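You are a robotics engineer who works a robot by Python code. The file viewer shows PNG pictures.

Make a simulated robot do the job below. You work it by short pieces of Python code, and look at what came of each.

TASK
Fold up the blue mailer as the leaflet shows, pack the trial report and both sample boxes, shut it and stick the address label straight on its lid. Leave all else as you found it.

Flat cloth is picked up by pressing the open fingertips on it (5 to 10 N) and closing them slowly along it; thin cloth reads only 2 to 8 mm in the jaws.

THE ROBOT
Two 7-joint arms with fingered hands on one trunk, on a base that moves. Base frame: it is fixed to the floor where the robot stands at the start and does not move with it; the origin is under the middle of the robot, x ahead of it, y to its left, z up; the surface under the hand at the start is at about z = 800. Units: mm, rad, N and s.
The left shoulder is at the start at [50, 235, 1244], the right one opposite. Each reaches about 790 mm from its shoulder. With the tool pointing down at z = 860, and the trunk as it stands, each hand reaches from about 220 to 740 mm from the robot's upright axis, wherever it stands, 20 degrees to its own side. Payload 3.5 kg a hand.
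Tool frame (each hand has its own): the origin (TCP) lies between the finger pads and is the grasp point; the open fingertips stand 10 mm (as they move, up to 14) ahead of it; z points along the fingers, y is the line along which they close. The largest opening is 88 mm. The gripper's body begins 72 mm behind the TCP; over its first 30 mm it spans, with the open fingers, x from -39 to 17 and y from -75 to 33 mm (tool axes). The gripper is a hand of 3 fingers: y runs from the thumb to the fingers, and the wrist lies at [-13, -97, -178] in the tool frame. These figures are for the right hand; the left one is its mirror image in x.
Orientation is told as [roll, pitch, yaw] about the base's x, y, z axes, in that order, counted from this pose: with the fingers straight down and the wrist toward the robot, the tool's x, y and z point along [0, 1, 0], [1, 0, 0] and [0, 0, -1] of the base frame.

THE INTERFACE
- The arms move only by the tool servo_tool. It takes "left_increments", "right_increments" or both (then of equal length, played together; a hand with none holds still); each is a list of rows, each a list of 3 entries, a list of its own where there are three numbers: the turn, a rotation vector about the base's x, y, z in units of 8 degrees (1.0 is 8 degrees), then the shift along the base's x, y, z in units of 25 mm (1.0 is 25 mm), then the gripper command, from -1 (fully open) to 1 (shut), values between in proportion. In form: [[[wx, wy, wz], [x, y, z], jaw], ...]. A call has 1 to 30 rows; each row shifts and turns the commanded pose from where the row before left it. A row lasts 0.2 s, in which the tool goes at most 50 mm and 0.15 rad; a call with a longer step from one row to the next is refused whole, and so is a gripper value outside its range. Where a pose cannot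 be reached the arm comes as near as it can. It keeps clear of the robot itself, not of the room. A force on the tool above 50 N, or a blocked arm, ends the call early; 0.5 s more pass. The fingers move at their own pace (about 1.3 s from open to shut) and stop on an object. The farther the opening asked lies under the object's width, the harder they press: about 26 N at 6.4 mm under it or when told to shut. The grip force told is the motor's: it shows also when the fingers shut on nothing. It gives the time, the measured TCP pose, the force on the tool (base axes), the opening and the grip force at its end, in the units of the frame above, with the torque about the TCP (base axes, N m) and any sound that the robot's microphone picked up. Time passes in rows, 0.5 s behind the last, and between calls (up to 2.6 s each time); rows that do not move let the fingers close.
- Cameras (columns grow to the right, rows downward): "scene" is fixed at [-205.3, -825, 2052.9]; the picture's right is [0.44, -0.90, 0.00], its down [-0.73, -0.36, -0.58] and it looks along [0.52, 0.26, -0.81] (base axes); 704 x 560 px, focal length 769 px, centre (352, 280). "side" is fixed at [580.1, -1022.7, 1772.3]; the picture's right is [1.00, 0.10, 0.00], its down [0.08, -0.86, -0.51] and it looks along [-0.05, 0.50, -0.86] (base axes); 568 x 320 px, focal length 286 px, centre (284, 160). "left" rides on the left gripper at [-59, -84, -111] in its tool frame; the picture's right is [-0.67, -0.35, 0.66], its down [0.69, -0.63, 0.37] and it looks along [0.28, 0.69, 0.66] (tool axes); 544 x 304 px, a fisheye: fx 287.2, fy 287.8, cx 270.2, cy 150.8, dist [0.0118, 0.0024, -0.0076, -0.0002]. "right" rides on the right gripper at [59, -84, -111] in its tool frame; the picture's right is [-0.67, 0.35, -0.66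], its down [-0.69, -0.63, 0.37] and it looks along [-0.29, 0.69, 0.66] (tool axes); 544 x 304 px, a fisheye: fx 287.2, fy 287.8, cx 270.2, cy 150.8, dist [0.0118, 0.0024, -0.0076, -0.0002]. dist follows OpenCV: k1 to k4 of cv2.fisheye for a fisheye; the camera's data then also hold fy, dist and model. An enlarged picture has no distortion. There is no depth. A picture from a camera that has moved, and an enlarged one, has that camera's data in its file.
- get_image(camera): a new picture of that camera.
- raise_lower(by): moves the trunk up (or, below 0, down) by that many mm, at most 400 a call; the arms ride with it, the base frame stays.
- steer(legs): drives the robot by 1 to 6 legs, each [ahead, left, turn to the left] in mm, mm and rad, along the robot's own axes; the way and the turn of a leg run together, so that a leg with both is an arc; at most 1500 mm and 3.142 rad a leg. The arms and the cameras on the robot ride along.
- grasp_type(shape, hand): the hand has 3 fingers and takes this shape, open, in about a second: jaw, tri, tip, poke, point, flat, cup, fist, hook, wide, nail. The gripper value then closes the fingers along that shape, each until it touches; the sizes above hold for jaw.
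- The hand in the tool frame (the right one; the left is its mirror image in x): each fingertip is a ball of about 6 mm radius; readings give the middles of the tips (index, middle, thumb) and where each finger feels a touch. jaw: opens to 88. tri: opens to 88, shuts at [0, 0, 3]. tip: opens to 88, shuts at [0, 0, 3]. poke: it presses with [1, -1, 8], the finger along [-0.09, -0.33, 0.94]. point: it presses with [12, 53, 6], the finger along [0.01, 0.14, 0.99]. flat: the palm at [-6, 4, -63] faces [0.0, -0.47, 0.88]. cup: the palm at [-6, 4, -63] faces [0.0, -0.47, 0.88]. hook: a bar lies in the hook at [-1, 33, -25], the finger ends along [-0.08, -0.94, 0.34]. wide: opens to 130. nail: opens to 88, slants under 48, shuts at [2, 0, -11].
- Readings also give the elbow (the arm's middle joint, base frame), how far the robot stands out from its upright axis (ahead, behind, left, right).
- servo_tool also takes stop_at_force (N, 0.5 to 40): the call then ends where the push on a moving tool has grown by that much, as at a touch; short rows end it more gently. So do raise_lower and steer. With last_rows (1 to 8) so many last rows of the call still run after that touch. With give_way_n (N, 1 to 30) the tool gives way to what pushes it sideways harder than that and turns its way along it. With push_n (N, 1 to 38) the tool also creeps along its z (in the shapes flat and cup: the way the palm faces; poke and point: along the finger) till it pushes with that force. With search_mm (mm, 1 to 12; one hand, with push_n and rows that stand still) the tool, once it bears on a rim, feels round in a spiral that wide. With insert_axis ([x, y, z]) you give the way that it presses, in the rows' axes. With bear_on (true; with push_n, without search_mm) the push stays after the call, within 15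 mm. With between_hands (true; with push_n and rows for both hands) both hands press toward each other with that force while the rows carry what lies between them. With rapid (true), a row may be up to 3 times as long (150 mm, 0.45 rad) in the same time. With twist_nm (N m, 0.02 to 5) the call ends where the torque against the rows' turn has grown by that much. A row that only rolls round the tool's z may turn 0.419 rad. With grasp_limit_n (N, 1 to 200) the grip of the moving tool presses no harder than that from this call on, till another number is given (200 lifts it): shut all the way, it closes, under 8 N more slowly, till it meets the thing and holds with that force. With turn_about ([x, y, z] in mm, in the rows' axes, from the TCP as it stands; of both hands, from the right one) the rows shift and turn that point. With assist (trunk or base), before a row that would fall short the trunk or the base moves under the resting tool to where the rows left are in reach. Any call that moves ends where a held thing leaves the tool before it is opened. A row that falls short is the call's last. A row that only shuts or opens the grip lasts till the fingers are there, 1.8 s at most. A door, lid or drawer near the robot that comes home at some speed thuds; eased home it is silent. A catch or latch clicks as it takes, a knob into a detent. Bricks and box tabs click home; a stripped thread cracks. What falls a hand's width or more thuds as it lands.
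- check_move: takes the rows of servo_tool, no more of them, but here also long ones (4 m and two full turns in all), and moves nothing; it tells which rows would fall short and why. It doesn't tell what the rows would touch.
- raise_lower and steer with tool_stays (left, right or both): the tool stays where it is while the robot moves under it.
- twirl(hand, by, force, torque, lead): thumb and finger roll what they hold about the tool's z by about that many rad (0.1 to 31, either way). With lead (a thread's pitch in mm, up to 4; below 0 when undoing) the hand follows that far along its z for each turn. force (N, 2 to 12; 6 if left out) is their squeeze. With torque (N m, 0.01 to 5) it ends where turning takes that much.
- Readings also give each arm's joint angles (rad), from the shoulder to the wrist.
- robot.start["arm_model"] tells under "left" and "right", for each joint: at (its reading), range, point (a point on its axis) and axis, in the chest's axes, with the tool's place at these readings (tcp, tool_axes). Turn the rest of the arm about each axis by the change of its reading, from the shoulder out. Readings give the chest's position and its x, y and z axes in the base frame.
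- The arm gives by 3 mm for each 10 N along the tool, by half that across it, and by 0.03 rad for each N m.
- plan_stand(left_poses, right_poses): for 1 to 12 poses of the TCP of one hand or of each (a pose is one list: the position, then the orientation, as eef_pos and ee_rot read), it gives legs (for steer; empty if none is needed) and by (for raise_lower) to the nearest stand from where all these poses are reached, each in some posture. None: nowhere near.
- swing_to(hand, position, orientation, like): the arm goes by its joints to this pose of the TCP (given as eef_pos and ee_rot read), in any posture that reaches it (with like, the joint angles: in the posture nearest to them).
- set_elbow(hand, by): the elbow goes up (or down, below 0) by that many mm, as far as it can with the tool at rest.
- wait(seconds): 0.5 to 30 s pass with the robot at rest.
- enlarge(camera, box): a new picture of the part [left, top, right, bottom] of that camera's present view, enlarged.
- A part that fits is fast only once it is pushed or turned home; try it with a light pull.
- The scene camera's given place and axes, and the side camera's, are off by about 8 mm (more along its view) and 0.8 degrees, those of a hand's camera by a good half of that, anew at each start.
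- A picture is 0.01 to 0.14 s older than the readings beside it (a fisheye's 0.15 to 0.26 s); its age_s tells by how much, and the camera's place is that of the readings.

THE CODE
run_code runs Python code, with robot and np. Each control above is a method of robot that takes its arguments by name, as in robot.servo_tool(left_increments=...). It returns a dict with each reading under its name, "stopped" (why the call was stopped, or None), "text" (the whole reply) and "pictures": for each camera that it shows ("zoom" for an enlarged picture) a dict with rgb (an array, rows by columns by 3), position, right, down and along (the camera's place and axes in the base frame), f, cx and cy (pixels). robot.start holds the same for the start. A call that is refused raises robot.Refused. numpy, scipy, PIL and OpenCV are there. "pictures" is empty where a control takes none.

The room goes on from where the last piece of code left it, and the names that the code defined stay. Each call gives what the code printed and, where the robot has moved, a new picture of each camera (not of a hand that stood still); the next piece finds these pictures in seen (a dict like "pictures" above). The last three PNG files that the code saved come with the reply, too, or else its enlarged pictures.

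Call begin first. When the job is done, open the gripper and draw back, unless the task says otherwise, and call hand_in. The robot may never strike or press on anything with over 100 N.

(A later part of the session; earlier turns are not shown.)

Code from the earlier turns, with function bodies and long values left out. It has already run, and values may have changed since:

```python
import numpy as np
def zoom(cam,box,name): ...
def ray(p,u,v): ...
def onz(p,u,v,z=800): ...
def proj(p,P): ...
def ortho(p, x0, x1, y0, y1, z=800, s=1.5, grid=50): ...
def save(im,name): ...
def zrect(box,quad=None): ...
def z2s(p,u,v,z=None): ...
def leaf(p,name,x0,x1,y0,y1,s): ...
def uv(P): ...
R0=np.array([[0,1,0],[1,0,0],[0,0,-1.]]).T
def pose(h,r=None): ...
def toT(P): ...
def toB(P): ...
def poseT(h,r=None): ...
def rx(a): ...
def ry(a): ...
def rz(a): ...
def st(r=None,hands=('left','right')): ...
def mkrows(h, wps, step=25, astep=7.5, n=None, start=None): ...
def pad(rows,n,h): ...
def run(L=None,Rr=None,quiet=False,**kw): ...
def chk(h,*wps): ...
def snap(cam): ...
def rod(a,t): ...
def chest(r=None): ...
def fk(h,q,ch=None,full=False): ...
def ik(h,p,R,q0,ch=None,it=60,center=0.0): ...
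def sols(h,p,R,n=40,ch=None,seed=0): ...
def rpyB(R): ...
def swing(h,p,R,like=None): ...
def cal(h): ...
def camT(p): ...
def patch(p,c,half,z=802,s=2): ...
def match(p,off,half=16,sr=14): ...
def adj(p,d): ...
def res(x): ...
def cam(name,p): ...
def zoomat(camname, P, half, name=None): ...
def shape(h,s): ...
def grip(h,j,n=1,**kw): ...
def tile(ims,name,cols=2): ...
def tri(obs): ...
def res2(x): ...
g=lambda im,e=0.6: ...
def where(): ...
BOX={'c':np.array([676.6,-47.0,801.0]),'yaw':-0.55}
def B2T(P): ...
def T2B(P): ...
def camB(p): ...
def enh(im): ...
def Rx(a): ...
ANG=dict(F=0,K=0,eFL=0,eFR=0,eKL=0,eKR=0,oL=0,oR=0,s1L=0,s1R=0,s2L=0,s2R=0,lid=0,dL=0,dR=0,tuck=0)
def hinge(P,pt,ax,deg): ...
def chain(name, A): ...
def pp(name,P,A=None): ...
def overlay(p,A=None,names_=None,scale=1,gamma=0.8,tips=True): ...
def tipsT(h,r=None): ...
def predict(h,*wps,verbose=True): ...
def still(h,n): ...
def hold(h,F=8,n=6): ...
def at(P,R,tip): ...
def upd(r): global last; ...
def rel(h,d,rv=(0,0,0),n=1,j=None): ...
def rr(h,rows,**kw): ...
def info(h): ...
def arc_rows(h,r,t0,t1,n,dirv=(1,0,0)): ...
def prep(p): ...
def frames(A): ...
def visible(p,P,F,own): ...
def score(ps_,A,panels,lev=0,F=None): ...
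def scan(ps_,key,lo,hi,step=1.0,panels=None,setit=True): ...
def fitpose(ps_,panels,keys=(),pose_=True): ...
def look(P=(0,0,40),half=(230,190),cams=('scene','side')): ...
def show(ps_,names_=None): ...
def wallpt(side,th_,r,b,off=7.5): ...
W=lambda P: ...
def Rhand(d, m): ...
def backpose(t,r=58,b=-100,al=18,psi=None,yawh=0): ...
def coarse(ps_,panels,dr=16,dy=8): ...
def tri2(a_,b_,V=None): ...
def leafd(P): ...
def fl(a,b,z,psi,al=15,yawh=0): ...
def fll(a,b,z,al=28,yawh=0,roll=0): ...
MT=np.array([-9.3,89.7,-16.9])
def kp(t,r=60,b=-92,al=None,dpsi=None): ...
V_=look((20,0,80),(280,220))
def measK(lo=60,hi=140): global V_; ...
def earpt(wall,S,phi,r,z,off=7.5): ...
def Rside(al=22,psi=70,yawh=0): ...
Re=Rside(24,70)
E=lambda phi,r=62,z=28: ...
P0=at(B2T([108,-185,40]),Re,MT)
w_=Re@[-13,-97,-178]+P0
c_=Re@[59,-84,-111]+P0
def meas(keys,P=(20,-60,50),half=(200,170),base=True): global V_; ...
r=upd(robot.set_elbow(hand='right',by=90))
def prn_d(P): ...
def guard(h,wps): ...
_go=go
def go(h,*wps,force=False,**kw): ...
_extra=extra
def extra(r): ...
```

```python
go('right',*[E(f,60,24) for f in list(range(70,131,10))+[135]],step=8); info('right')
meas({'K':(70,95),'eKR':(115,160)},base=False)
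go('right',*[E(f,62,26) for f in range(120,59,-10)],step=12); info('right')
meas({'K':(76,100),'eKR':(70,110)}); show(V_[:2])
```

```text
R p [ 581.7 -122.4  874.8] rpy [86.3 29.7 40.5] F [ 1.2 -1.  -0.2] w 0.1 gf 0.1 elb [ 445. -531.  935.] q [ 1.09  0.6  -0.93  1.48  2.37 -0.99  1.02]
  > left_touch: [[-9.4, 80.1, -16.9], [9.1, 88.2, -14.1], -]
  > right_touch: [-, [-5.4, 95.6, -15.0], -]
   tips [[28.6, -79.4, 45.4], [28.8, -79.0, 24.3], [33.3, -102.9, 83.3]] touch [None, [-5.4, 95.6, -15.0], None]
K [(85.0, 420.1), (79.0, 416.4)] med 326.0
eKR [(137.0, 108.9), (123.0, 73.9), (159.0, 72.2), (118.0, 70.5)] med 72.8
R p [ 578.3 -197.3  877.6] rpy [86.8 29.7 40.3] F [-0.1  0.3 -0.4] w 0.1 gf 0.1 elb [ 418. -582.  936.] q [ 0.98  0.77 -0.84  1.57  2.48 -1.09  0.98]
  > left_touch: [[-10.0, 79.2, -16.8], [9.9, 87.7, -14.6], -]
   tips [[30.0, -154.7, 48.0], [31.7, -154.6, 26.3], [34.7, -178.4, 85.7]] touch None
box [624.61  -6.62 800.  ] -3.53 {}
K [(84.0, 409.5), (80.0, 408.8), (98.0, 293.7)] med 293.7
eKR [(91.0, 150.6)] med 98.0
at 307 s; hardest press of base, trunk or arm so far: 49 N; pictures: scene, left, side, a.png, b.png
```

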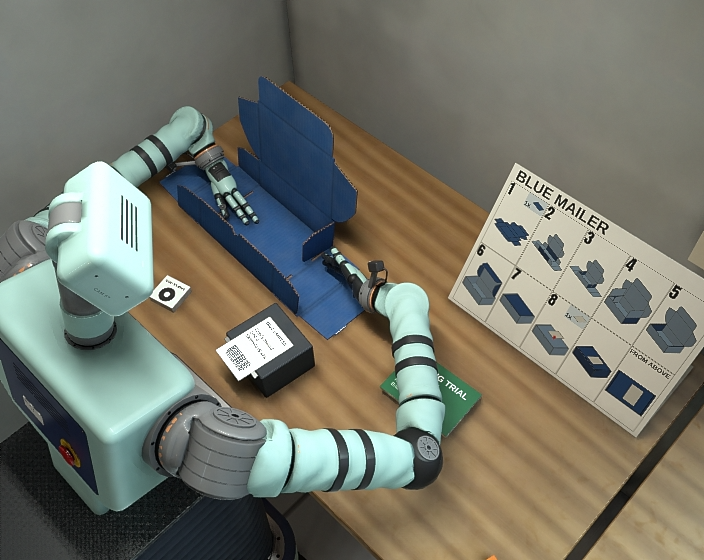

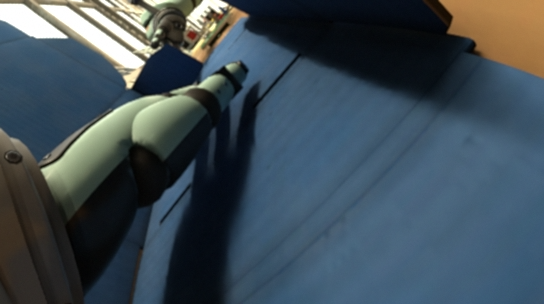

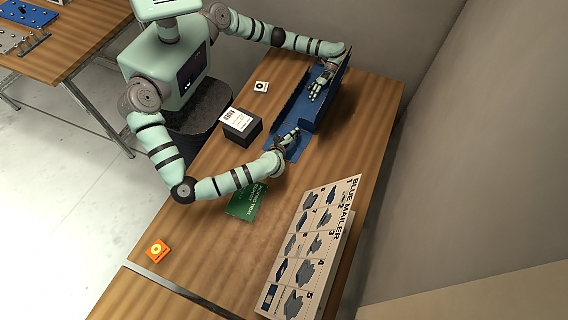

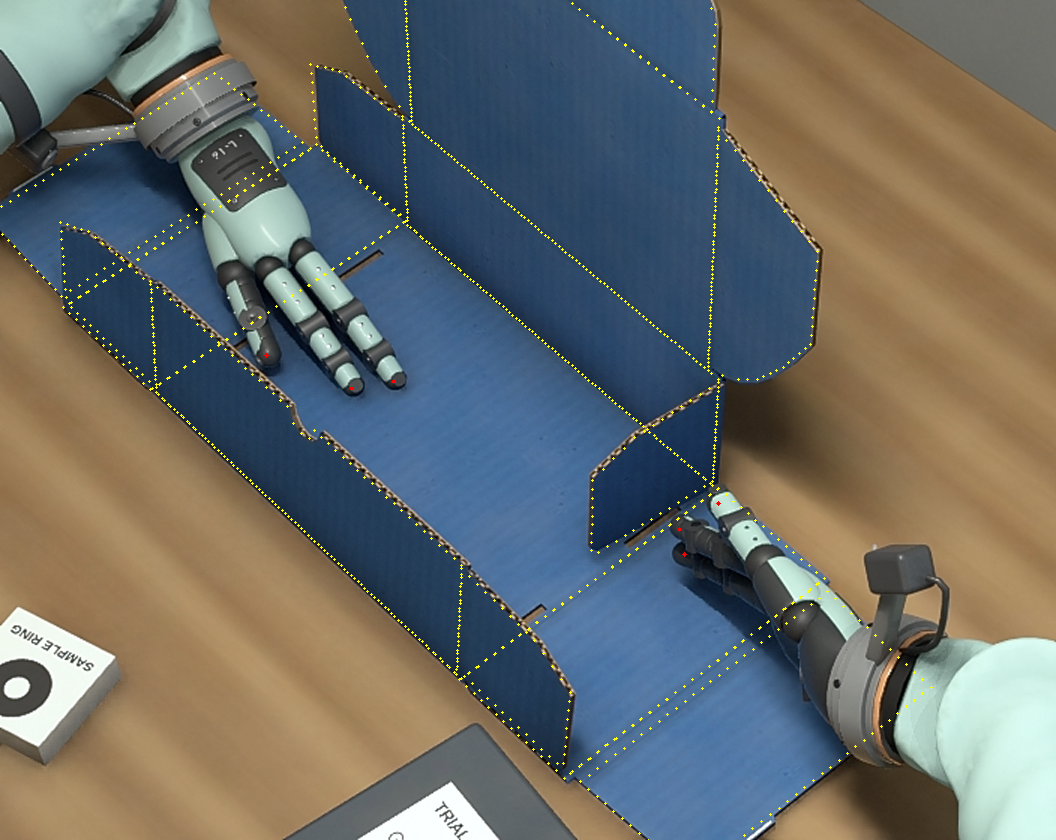

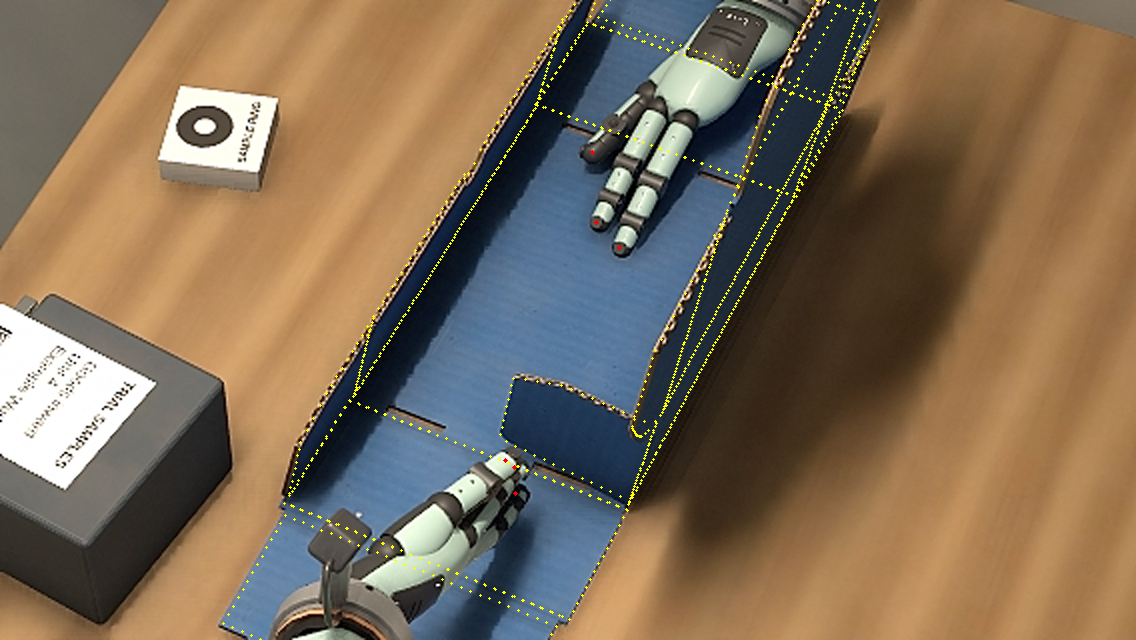

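```python
Rs=Rside(48,75)
Fw=lambda t,r=55,b=-90:(at(wallpt('F',t,r,b,off=-7.5),Rs,MT),Rs)
wp=[(at(B2T([-10,-150,45]),Rs,MT),Rs),(at(B2T([-45,-95,50]),Rs,MT),Rs)]
predict('right',*wp,Fw(62))
go('right',*wp,step=15,astep=5); info('right')
go('right',*[Fw(t) for t in range(102,61,-5)],step=6); info('right')
meas({'F':(45,80)},base=False)
go('right',*[Fw(t) for t in range(72,113,10)],step=10); info('right')
meas({'F':(76,102)},base=False); show(V_[:2])
```

```text
right err 0.001 elbow [ 462. -578. 1036.] wrist [ 592. -321. 1029.] q [ 1.36  0.89 -1.13  1.83  2.2  -1.1   1.49]
right err 0.000 elbow [ 482. -541. 1039.] wrist [ 560. -264. 1034.] q [ 1.44  0.77 -1.2   1.88  2.03 -1.    1.68]
right err 0.000 elbow [ 483. -542. 1047.] wrist [ 506. -256. 1037.] q [ 1.47  0.78 -1.25  2.08  1.85 -0.91  1.9 ]
R p [ 505.1 -115.4  905.2] rpy [58.4 39.4 28.7] F [-0.1  0.5 -0.5] w 0.1 gf 0.1 elb [ 479. -541. 1031.] q [ 1.42  0.76 -1.18  1.88  2.01 -1.02  1.7 ]
  > left_touch: [[-10.3, 79.1, -16.6], [9.1, 88.7, -13.5], -]
   tips [[-47.6, -86.0, 68.7], [-43.0, -94.5, 49.2], [-46.6, -91.8, 113.2]] touch None
R p [ 450.  -108.3  910.2] rpy [58.6 39.6 29.2] F [ 2.2 -0.2 -0.2] w 0.1 gf 0.1 elb [ 478. -545. 1040.] q [ 1.44  0.78 -1.22  2.08  1.85 -0.95  1.91]
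  > left_touch: [[-9.9, 80.4, -17.2], [10.1, 88.0, -13.9], -]
  > right_touch: [-, [-11.0, 87.8, -12.4], -]
   tips [[-101.4, -83.1, 72.9], [-99.0, -90.9, 53.4], [-102.2, -87.6, 117.9]] touch [None, [-11.0, 87.8, -12.4], None]
F [(67.0, 512.1)] med 325.9
R p [ 495.1 -110.9  904.8] rpy [58.6 39.7 29.3] F [-1.1 -0.1 -0.1] w 0.1 gf 0.1 elb [ 481. -537. 1034.] q [ 1.43  0.75 -1.19  1.91  1.99 -1.    1.73]
  > left_touch: [[-9.0, 78.9, -16.0], [9.4, 88.4, -13.0], -]
   tips [[-56.3, -82.9, 67.4], [-54.2, -90.4, 49.1], [-57.0, -87.4, 112.4]] touch None
F [(85.0, 560.6), (102.0, 400.5)] med 400.5
at 314 s; hardest press of base, trunk or arm so far: 49 N; pictures: scene, right, side, a.png, b.png
```

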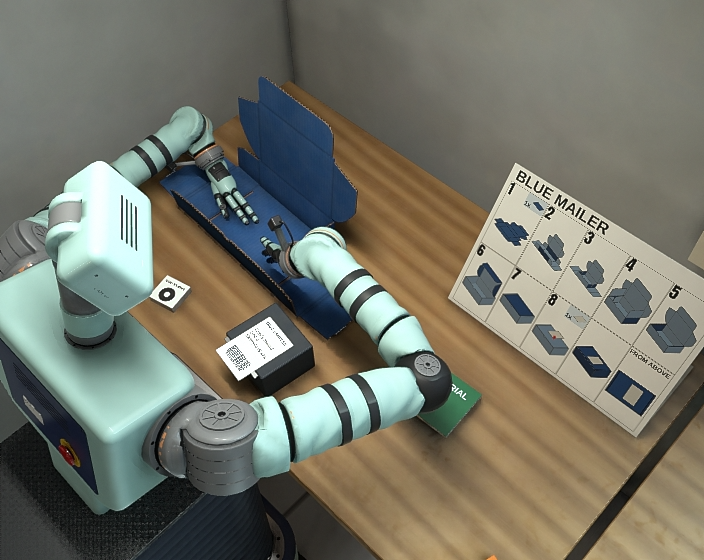

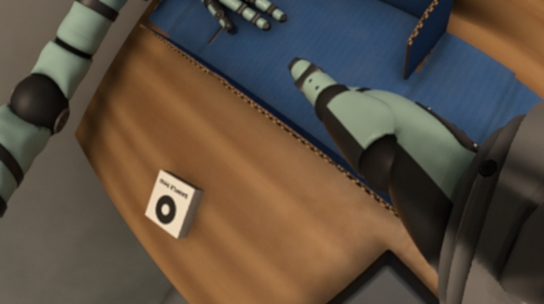

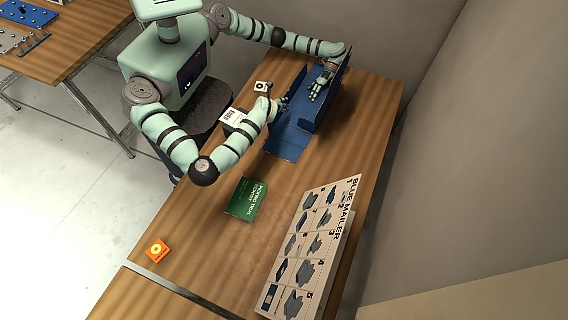

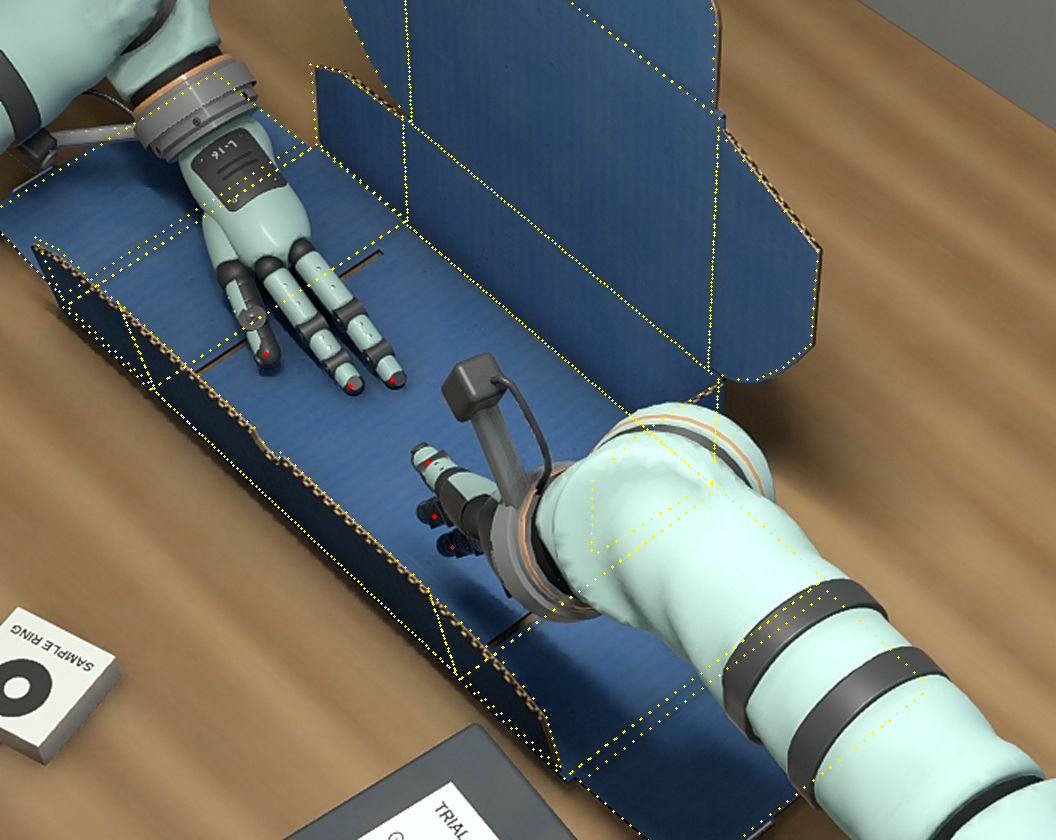

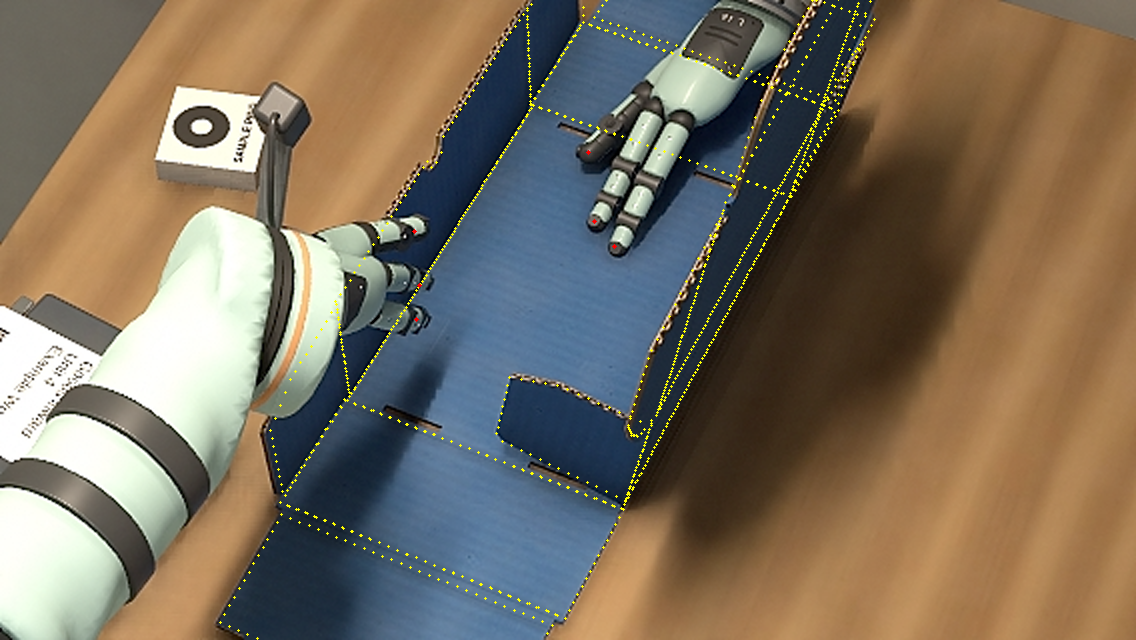

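```python
Rs=Rside(50,85)
G=lambda P:(at(B2T(P),Rs,MT),Rs)
EF=lambda phi,r=61,z=28:(at(earpt('F','R',phi,r,z),Rs,MT),Rs)
wp=[G([-54,-100,100]),G([-99,-182,95]),G([-98,-182,32])]
predict('right',*wp,EF(60),EF(135))
go('right',*wp[:2],step=20); info('right')
go('right',wp[2],step=8); info('right')
go('right',*[EF(f) for f in list(range(0,131,10))],step=8); info('right')
meas({'F':(76,100),'eFR':(110,160)},base=False)
go('right',*[EF(f) for f in range(120,59,-10)],step=12); info('right')
meas({'F':(76,100),'eFR':(70,110)}); show(V_[:2])
```

```text
right err 0.000 elbow [ 486. -541. 1073.] wrist [ 550. -261. 1090.] q [ 1.54  0.8  -1.15  1.94  2.12 -1.12  1.71]
right err 0.000 elbow [ 438. -620. 1078.] wrist [ 500. -340. 1085.] q [ 1.42  1.09 -1.1   2.25  2.13 -1.08  1.69]
right err 0.000 elbow [ 433. -619. 1038.] wrist [ 501. -340. 1022.] q [ 1.28  1.04 -1.16  2.21  1.96 -1.02  1.62]
right err 0.000 elbow [ 459. -582. 1031.] wrist [ 569. -317. 1018.] q [ 1.34  0.9  -1.16  1.91  2.1  -1.1   1.46]
right err 0.000 elbow [ 488. -516. 1027.] wrist [ 573. -242. 1018.] q [ 1.43  0.68 -1.21  1.77  2.01 -1.07  1.57]
R p [ 439.9 -203.1  946.8] rpy [53.2 36.8 30.8] F [-0.1  0.2 -0.4] w 0.1 gf 0.2 elb [ 437. -623. 1078.] q [ 1.42  1.1  -1.1   2.26  2.12 -1.07  1.7 ]
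  > left_touch: [[-10.0, 80.1, -16.9], [8.9, 88.9, -13.3], -]
   tips [[-105.4, -173.8, 113.9], [-101.2, -181.7, 96.1], [-109.6, -176.9, 158.8]] touch None
R p [ 442.6 -203.8  882.8] rpy [53.2 36.9 30.8] F [-0.8  0.8  0. ] w 0.1 gf 0.1 elb [ 431. -621. 1036.] q [ 1.29  1.04 -1.17  2.21  1.96 -1.01  1.61]
  > left_touch: [[-10.7, 79.7, -15.4], [8.1, 87.5, -13.6], -]
   tips [[-102.8, -174.4, 49.8], [-98.5, -182.3, 32.0], [-106.9, -177.5, 94.7]] touch None
R p [ 517.1 -109.3  881.3] rpy [53.3 36.6 31.3] F [-0.2 -0.2  0. ] w 0.1 gf 0.1 elb [ 488. -524. 1026.] q [ 1.44  0.69 -1.21  1.77  2.04 -1.07  1.54]
  > left_touch: [[-7.0, 81.6, -18.6], [3.2, 89.5, -15.3], -]
   tips [[-35.6, -73.7, 48.8], [-29.3, -81.6, 31.4], [-38.6, -78.1, 93.6]] touch None
F [(86.0, 101.6), (97.0, 98.7), (79.0, 93.3)] med 94.2
eFR [(121.0, 20.6), (110.0, 19.4), (142.0, 18.0), (138.0, 16.9)] med 15.3
R p [ 511.6 -180.7  879.6] rpy [53.1 36.8 31.2] F [-1.  -0.9 -0.4] w 0.1 gf 0.0 elb [ 455. -584. 1029.] q [ 1.34  0.9  -1.17  1.9   2.11 -1.1   1.44]
  > left_touch: [[-11.3, 78.8, -16.5], [10.3, 88.4, -13.3], -]
   tips [[-37.0, -146.2, 47.4], [-32.5, -154.1, 28.9], [-39.7, -149.7, 91.6]] touch None
box [620.57  -3.86 800.  ] -1.22 {}
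F [(91.0, 115.4), (96.0, 114.5)] med 109.8
eFR [(91.0, 19.8), (105.0, 15.8), (76.0, 10.0)] med 14.9
at 328 s; hardest press of base, trunk or arm so far: 49 N; pictures: scene, right, side, a.png, b.png
```

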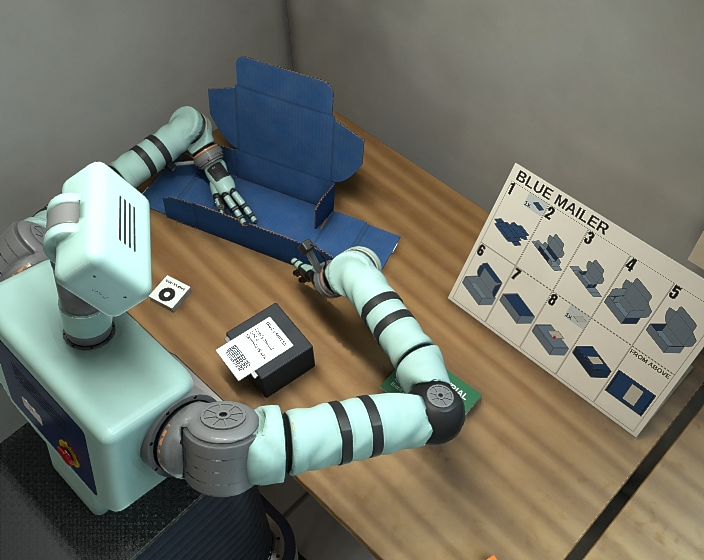

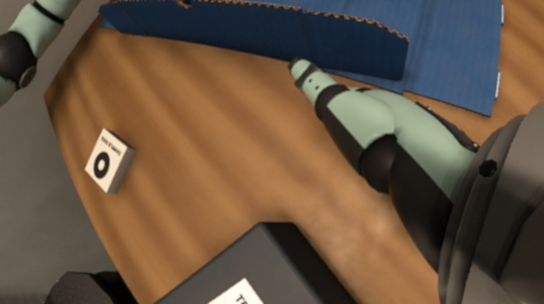

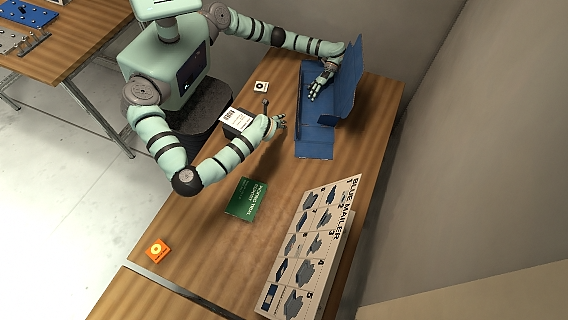

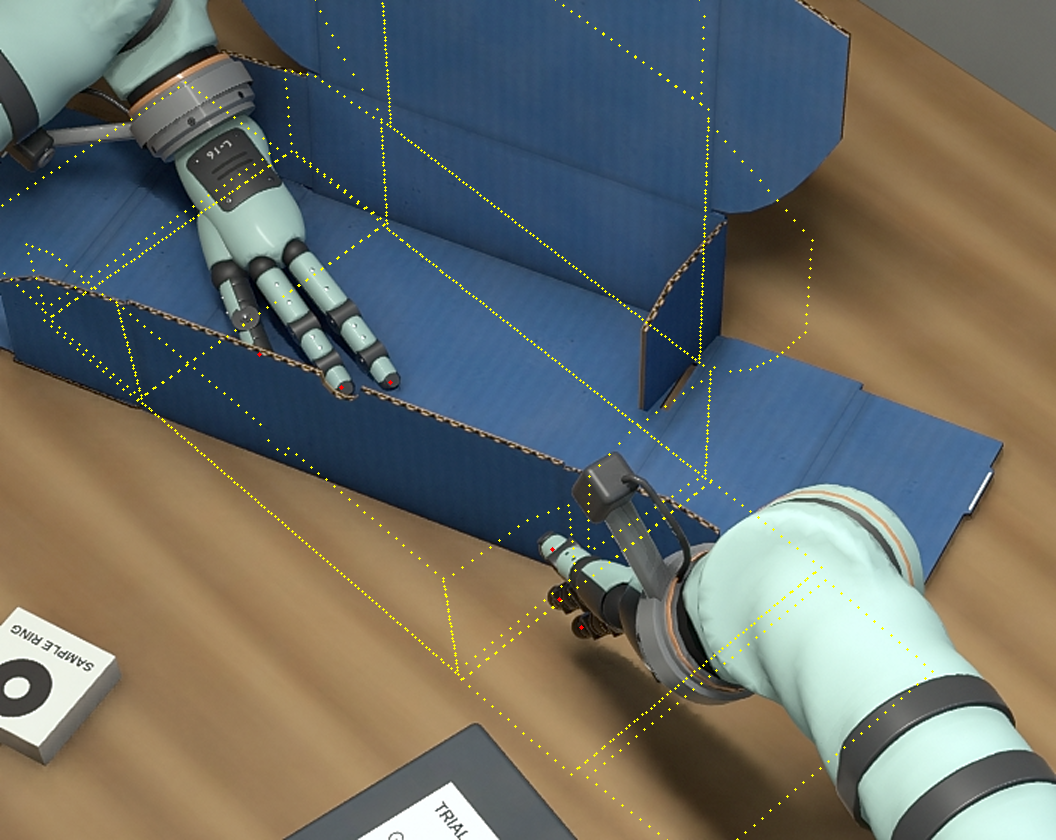

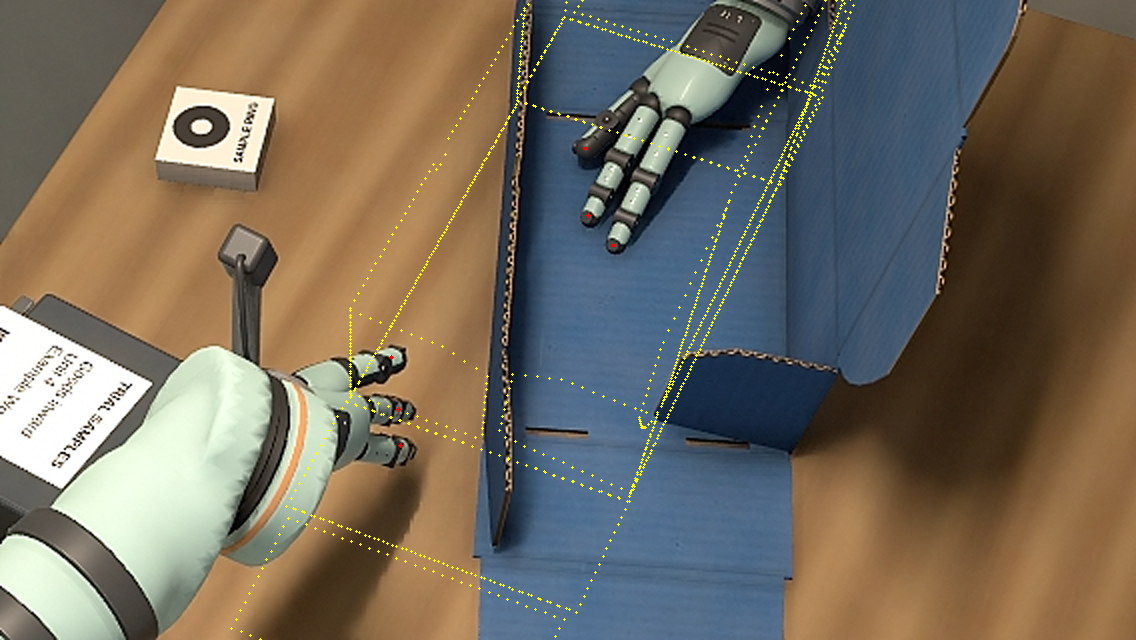

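```python
r=upd(robot.wait(seconds=1)); st(r); extra(r); print(r['text'])
V_=look((20,0,60),(280,230))
def tri_(a_,b_,V=None):
    V=V or V_
    return tri([(V[0],a_),(V[1],b_)])[0]
BOX['c']=np.array([650,0,800.]); BOX['yaw']=22; ANG.update(F=90,eFR=5,K=84,eKR=91)
MAIN=['base','oR','s2R','oL','s2L','K','lid','dR','dL','tuck']
coarse(V_,MAIN,24,8); fitpose(V_,MAIN,keys=['K']); scan(V_,'F',76,102,panels=['F','eFL']); scan(V_,'eFR',-10,60); scan(V_,'eKR',70,110); scan(V_,'eKL',-10,30);show(V_)
```

```text
L p [635.2 112.2 766. ] rpy [  1.3 -16.8 -98.7] F [-7.7  3.5 23.5] w 0.1 gf 0.0 elb [379. 231. 920.] q [ 0.79  0.8  -0.21  1.04  2.48 -2.1  -0.94]
R p [ 511.7 -180.8  879.6] rpy [53.1 36.8 31.2] F [0.4 0.8 0.6] w 0.1 gf 0.0 elb [ 455. -584. 1029.] q [ 1.34  0.9  -1.17  1.9   2.11 -1.1   1.44]
  > left_touch: [[-10.2, 78.5, -16.4], [11.5, 86.9, -13.5], -]
clock: 328.6
left_eef_pos: [640.4, -77.3, 766.0]
left_ee_rot: [0.023, -0.294, -2.018]
left_force: [-6.3, 5.6, 23.5]
left_mean force: [-6.26, 6.16, 22.78]
left_still pressing with: 20
left_moment: [-1.89, 0.46, -0.62]
left_grip_width: 0.1
left_finger_force: 0.0
left_shape: flat
left_fingertips: [[-10.3, 80.0, -19.3], [12.1, 87.7, -14.9], [-33.6, 46.3, -39.1]]
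left_touch: [[-10.2, 78.5, -16.4], [11.5, 86.9, -13.5], -]
left_joint angles: [0.789, 0.805, -0.211, 1.045, 2.484, -2.098, -0.941]
left_elbow: [429.5, 110.4, 920.1]
right_eef_pos: [437.0, -321.8, 879.6]
right_ee_rot: [0.927, 0.643, 0.249]
right_force: [0.6, 0.7, 0.6]
right_mean force: [-0.05, 0.01, -0.05]
right_moment: [-0.01, 0.0, -0.02]
right_grip_width: 0.1
right_finger_force: 0.0
right_shape: flat
right_fingertips: [[9.2, 77.8, -17.8], [-8.5, 88.3, -15.9], [34.7, 48.0, -38.6]]
right_joint angles: [1.344, 0.895, -1.166, 1.897, 2.112, -1.1, 1.443]
right_elbow: [265.1, -691.0, 1028.8]
trunk travel left (down, up): [-167.0, 287.0]
robot x, y, heading: [52.9, -216.3, -0.295]
stands out: [614.0, 259.0, 507.0, 451.0]
chest position: [84.1, -225.5, 1085.4]
chest axes: [[0.9331, -0.2875, -0.2161], [0.2945, 0.9557, 0.0], [0.2065, -0.0636, 0.9764]]
hardest press of base, trunk or arm so far: 49 N
stops so far: 2
box [653.89  23.56 800.  ] 18.24 {'K': np.float64(79.4)}
F [(98.0, 312.5)] med 238.8
eFR [(7.0, 62.2), (-3.0, 52.1)] med 34.5
eKR [(90.0, 91.8)] med 54.0
eKL [(-10.0, 53.1), (-4.0, 49.9), (23.0, 19.4)] med 25.5
at 329 s; hardest press of base, trunk or arm so far: 49 N; pictures: scene, side, a.png, b.png
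```

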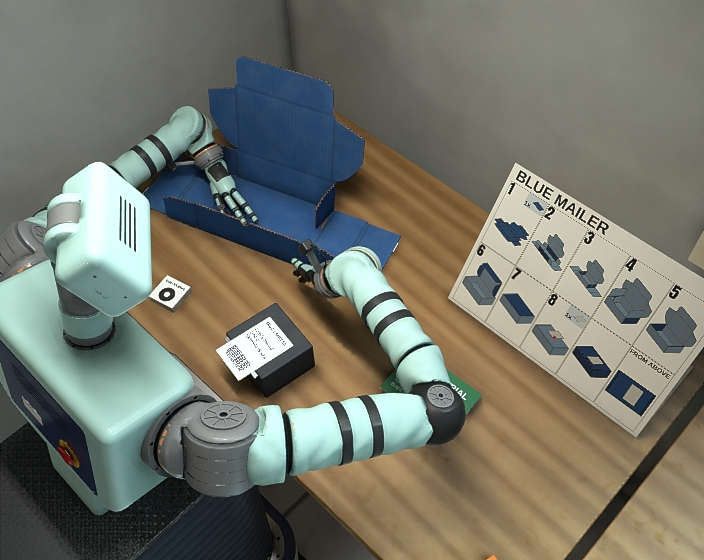

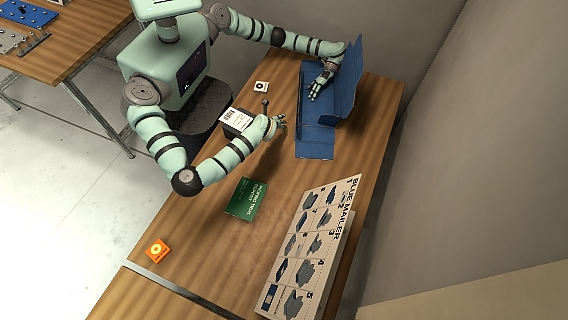

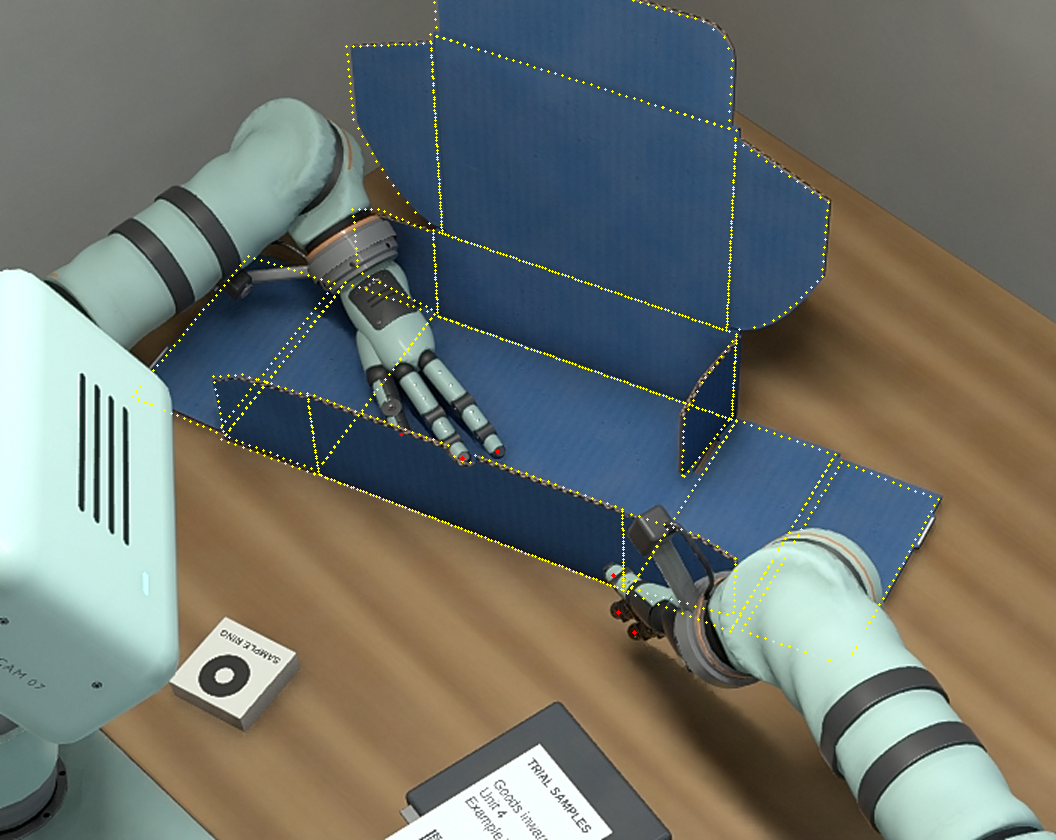

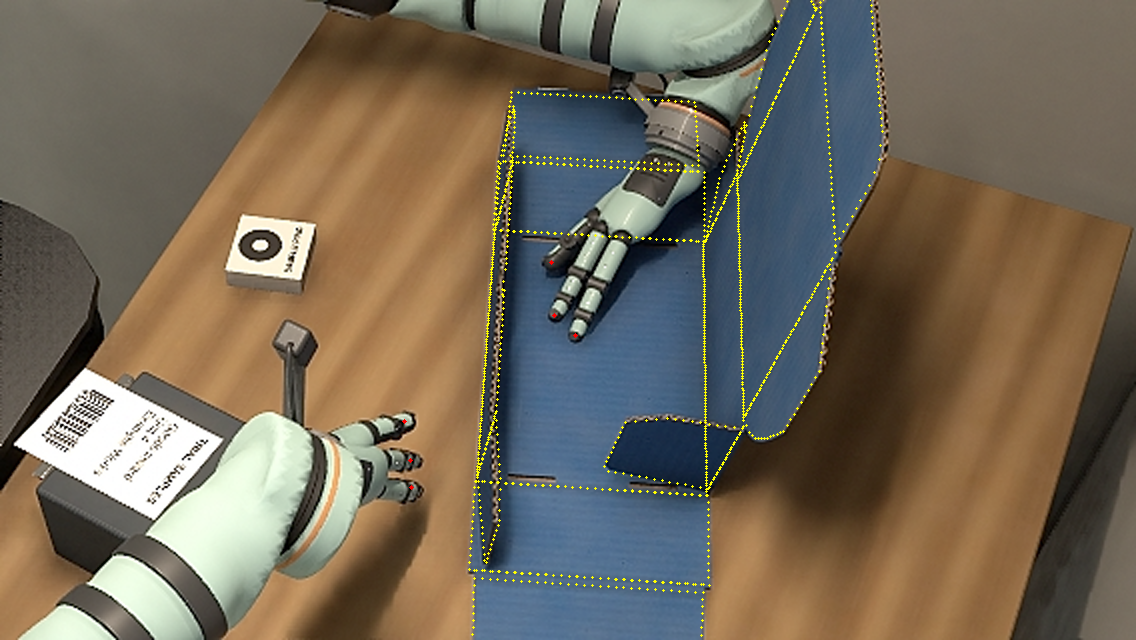

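```python
ANG['eKL']=-3
p,R=poseT('right')
go('right',(p+[0,0,90],R),step=20,quiet=True)
Rg=rz(BOX['yaw'])@R0
go('right',(B2T([-100,-90,150]),Rg),step=20,astep=6)
shape('right','jaw'); grip('right',0.1,quiet=True)
go('right',(B2T([-76,-35,120]),Rg),quiet=True)
go('right',(B2T([-75,-35,48]),Rg),step=15); info('right')
# free the left
p,R=poseT('left')
go('left',(p+[0,0,12],R),step=4,quiet=True)
go('left',(p+[-25,-10,110],R),step=15); info('left')
V_=look((20,0,60),(280,230)); fitpose(V_,MAIN,keys=['K']); scan(V_,'F',76,102,panels=['F','eFL']); show(V_)
```

```text
R p [587.6 -94.7 950.4] rpy [ 0.2  0.1 18.2] F [-0.2  0.3  0.4] w 0.1 gf 0.1 elb [ 503. -422. 1175.] q [ 2.01  0.52 -1.45  1.8   1.59 -1.54  1.96]
  > left_touch: [[-9.8, 79.1, -17.3], [8.7, 89.2, -13.8], -]
right jaw [[4.9, 50.1, 2.0], [-8.9, 52.8, 2.6], [7.9, -43.3, 2.4]] 81.9
  > left_touch: [[-9.7, 80.3, -16.0], [8.8, 87.4, -14.3], -]
R p [593.  -34.2 846.8] rpy [ 0.1 -0.2 18.2] F [-0.6  0.  -0.1] w 39.3 gf 0.0 elb [ 503. -354. 1103.] q [ 1.86  0.24 -1.55  1.54  1.36 -1.44  1.98]
  > left_touch: [[-9.9, 79.8, -16.9], [8.5, 89.0, -14.5], -]
   tips [[-50.7, -30.8, 43.8], [-50.7, -44.7, 44.1], [-101.2, -35.7, 45.1]] touch None
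L p [612.8 104.9 869.9] rpy [  0.1 -14.6 -97.4] F [-0.   0.5  0. ] w 0.2 gf 0.0 elb [361. 275. 961.] q [ 0.77  1.02 -0.22  1.42  2.64 -2.04 -0.64]
   tips [[-53.3, 28.9, 110.8], [-40.9, 13.1, 108.5], [-59.0, 73.2, 119.4]] touch None
box [657.32  24.25 800.  ] 17.73 {'K': np.float64(79.8)}
F [(91.0, 210.5), (97.0, 209.2)] med 167.6
at 341 s; hardest press of base, trunk or arm so far: 49 N; pictures: scene, right, left, side, a.png, b.png
```

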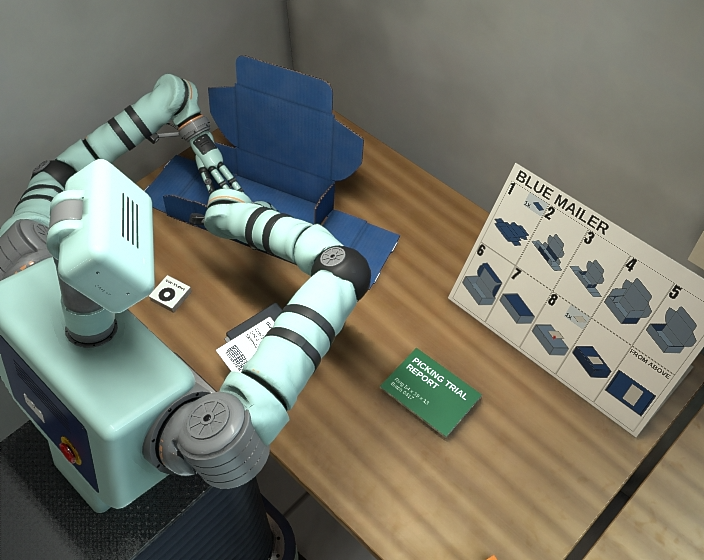

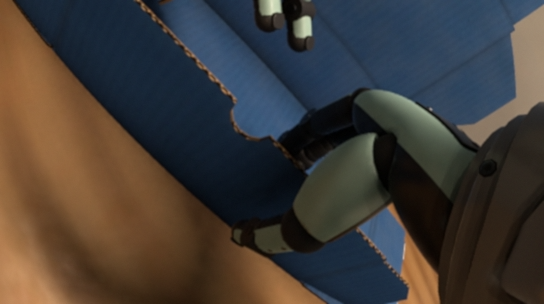

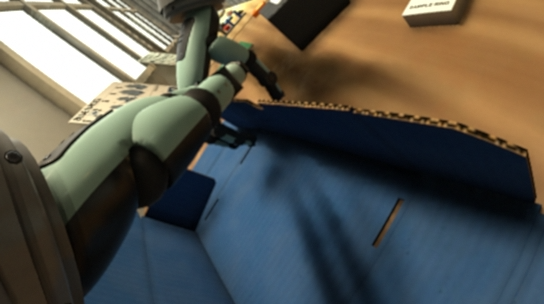

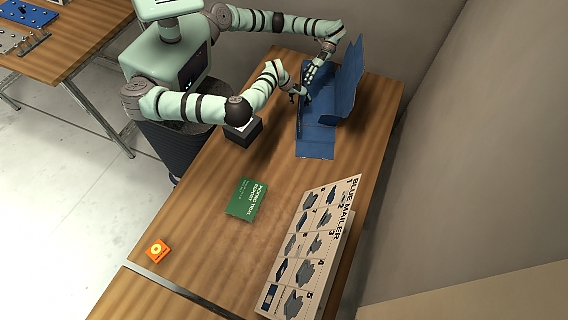

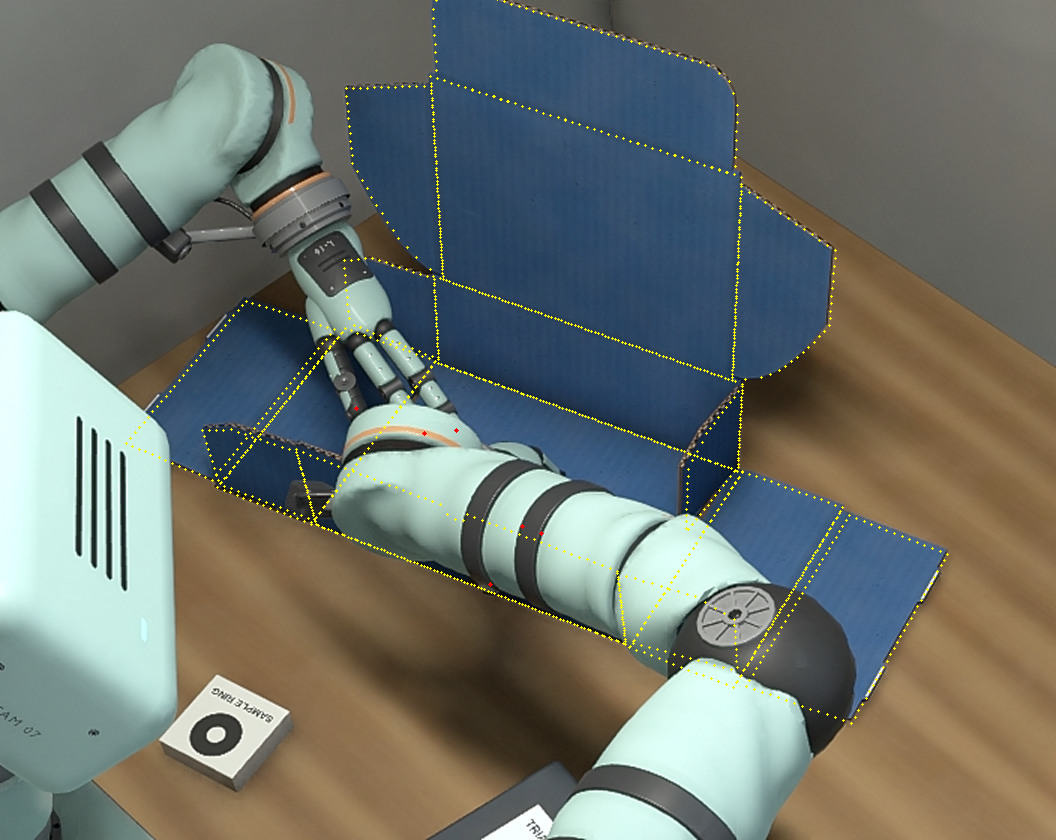

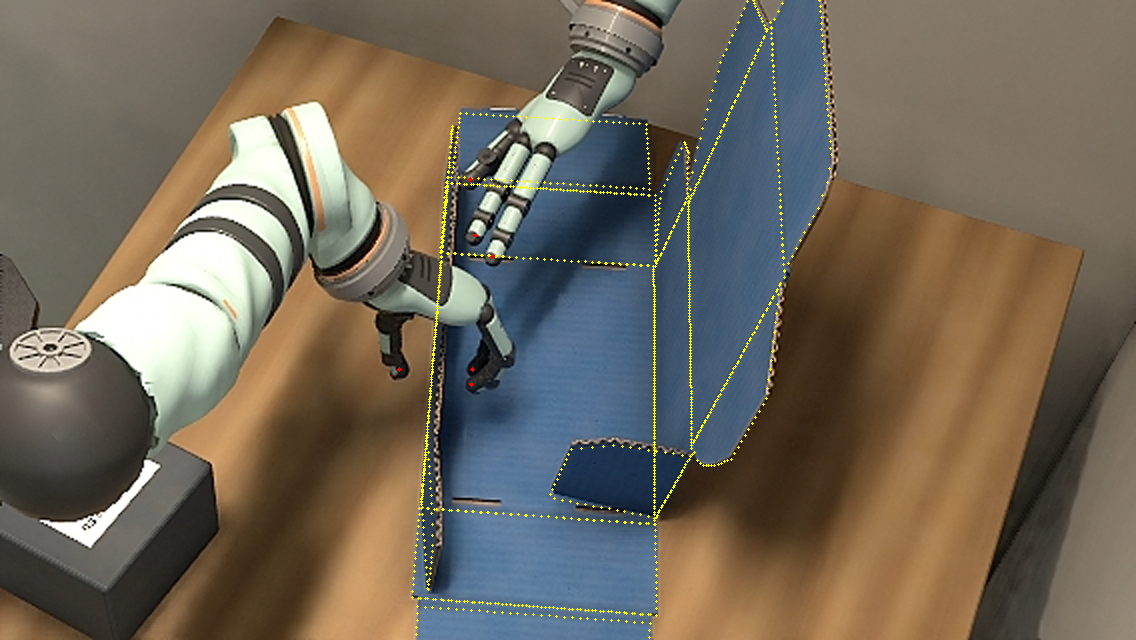

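```python
grip('right',1.0,grasp_limit_n=18); info('right')
p,R=poseT('right'); pb=T2B(p)
c1=np.array([655,-80,800.]); y1=14
p1=rz(y1)@pb+c1; R1=rz(y1-BOX['yaw'])@R
go('right',(p+[0,0,1.5],R),(p1+[0,0,1.5],R1),step=6,astep=1)
robot.wait(seconds=1)
go('right',(p1,R1),quiet=True)
grip('right',0.1,quiet=True)
BOX['c']=c1;BOX['yaw']=y1
p,R=poseT('right'); go('right',(p+[0,0,70],R),step=15,quiet=True)
V_=look((20,0,60),(280,230)); coarse(V_,MAIN,16,8); fitpose(V_,MAIN,keys=['K']); scan(V_,'F',76,102,panels=['F','eFL']); show(V_)
```

```text
R p [594.6 -34.4 847.9] rpy [ 0.1 -0.1 18.3] F [0.7 0.1 0.9] w 0.1 gf 18.5 elb [ 502. -357. 1108.] q [ 1.87  0.25 -1.55  1.56  1.36 -1.45  2.  ]
  > right_touch: [[4.2, -1.5, 3.4], [-11.2, -0.6, 3.4], [0.7, -4.0, 1.2]]
   tips [[-74.8, -32.4, 44.3], [-74.8, -48.0, 45.1], [-84.3, -37.2, 46.0]] touch [[4.2, -1.5, 3.4], [-11.2, -0.6, 3.4], [0.7, -4.0, 1.2]]
R p [ 589.  -134.4  849.9] rpy [ 0.2  0.2 14.7] F [ 0.4 -0.4 -0.5] w 0.1 gf 17.7 elb [ 511. -445. 1118.] q [ 1.83  0.54 -1.59  1.91  1.33 -1.5   2.13]
  > right_touch: [[4.1, -0.7, 3.1], [-11.4, -1.4, 3.1], [0.0, -3.9, 1.9]]
box [652.31 -77.79 800.  ] 13.63 {'K': np.float64(80.2)}
F [(93.0, 238.2), (100.0, 207.3), (80.0, 138.4)] med 175.4
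at 353 s; hardest press of base, trunk or arm so far: 49 N; pictures: scene, right, side, a.png, b.png
```

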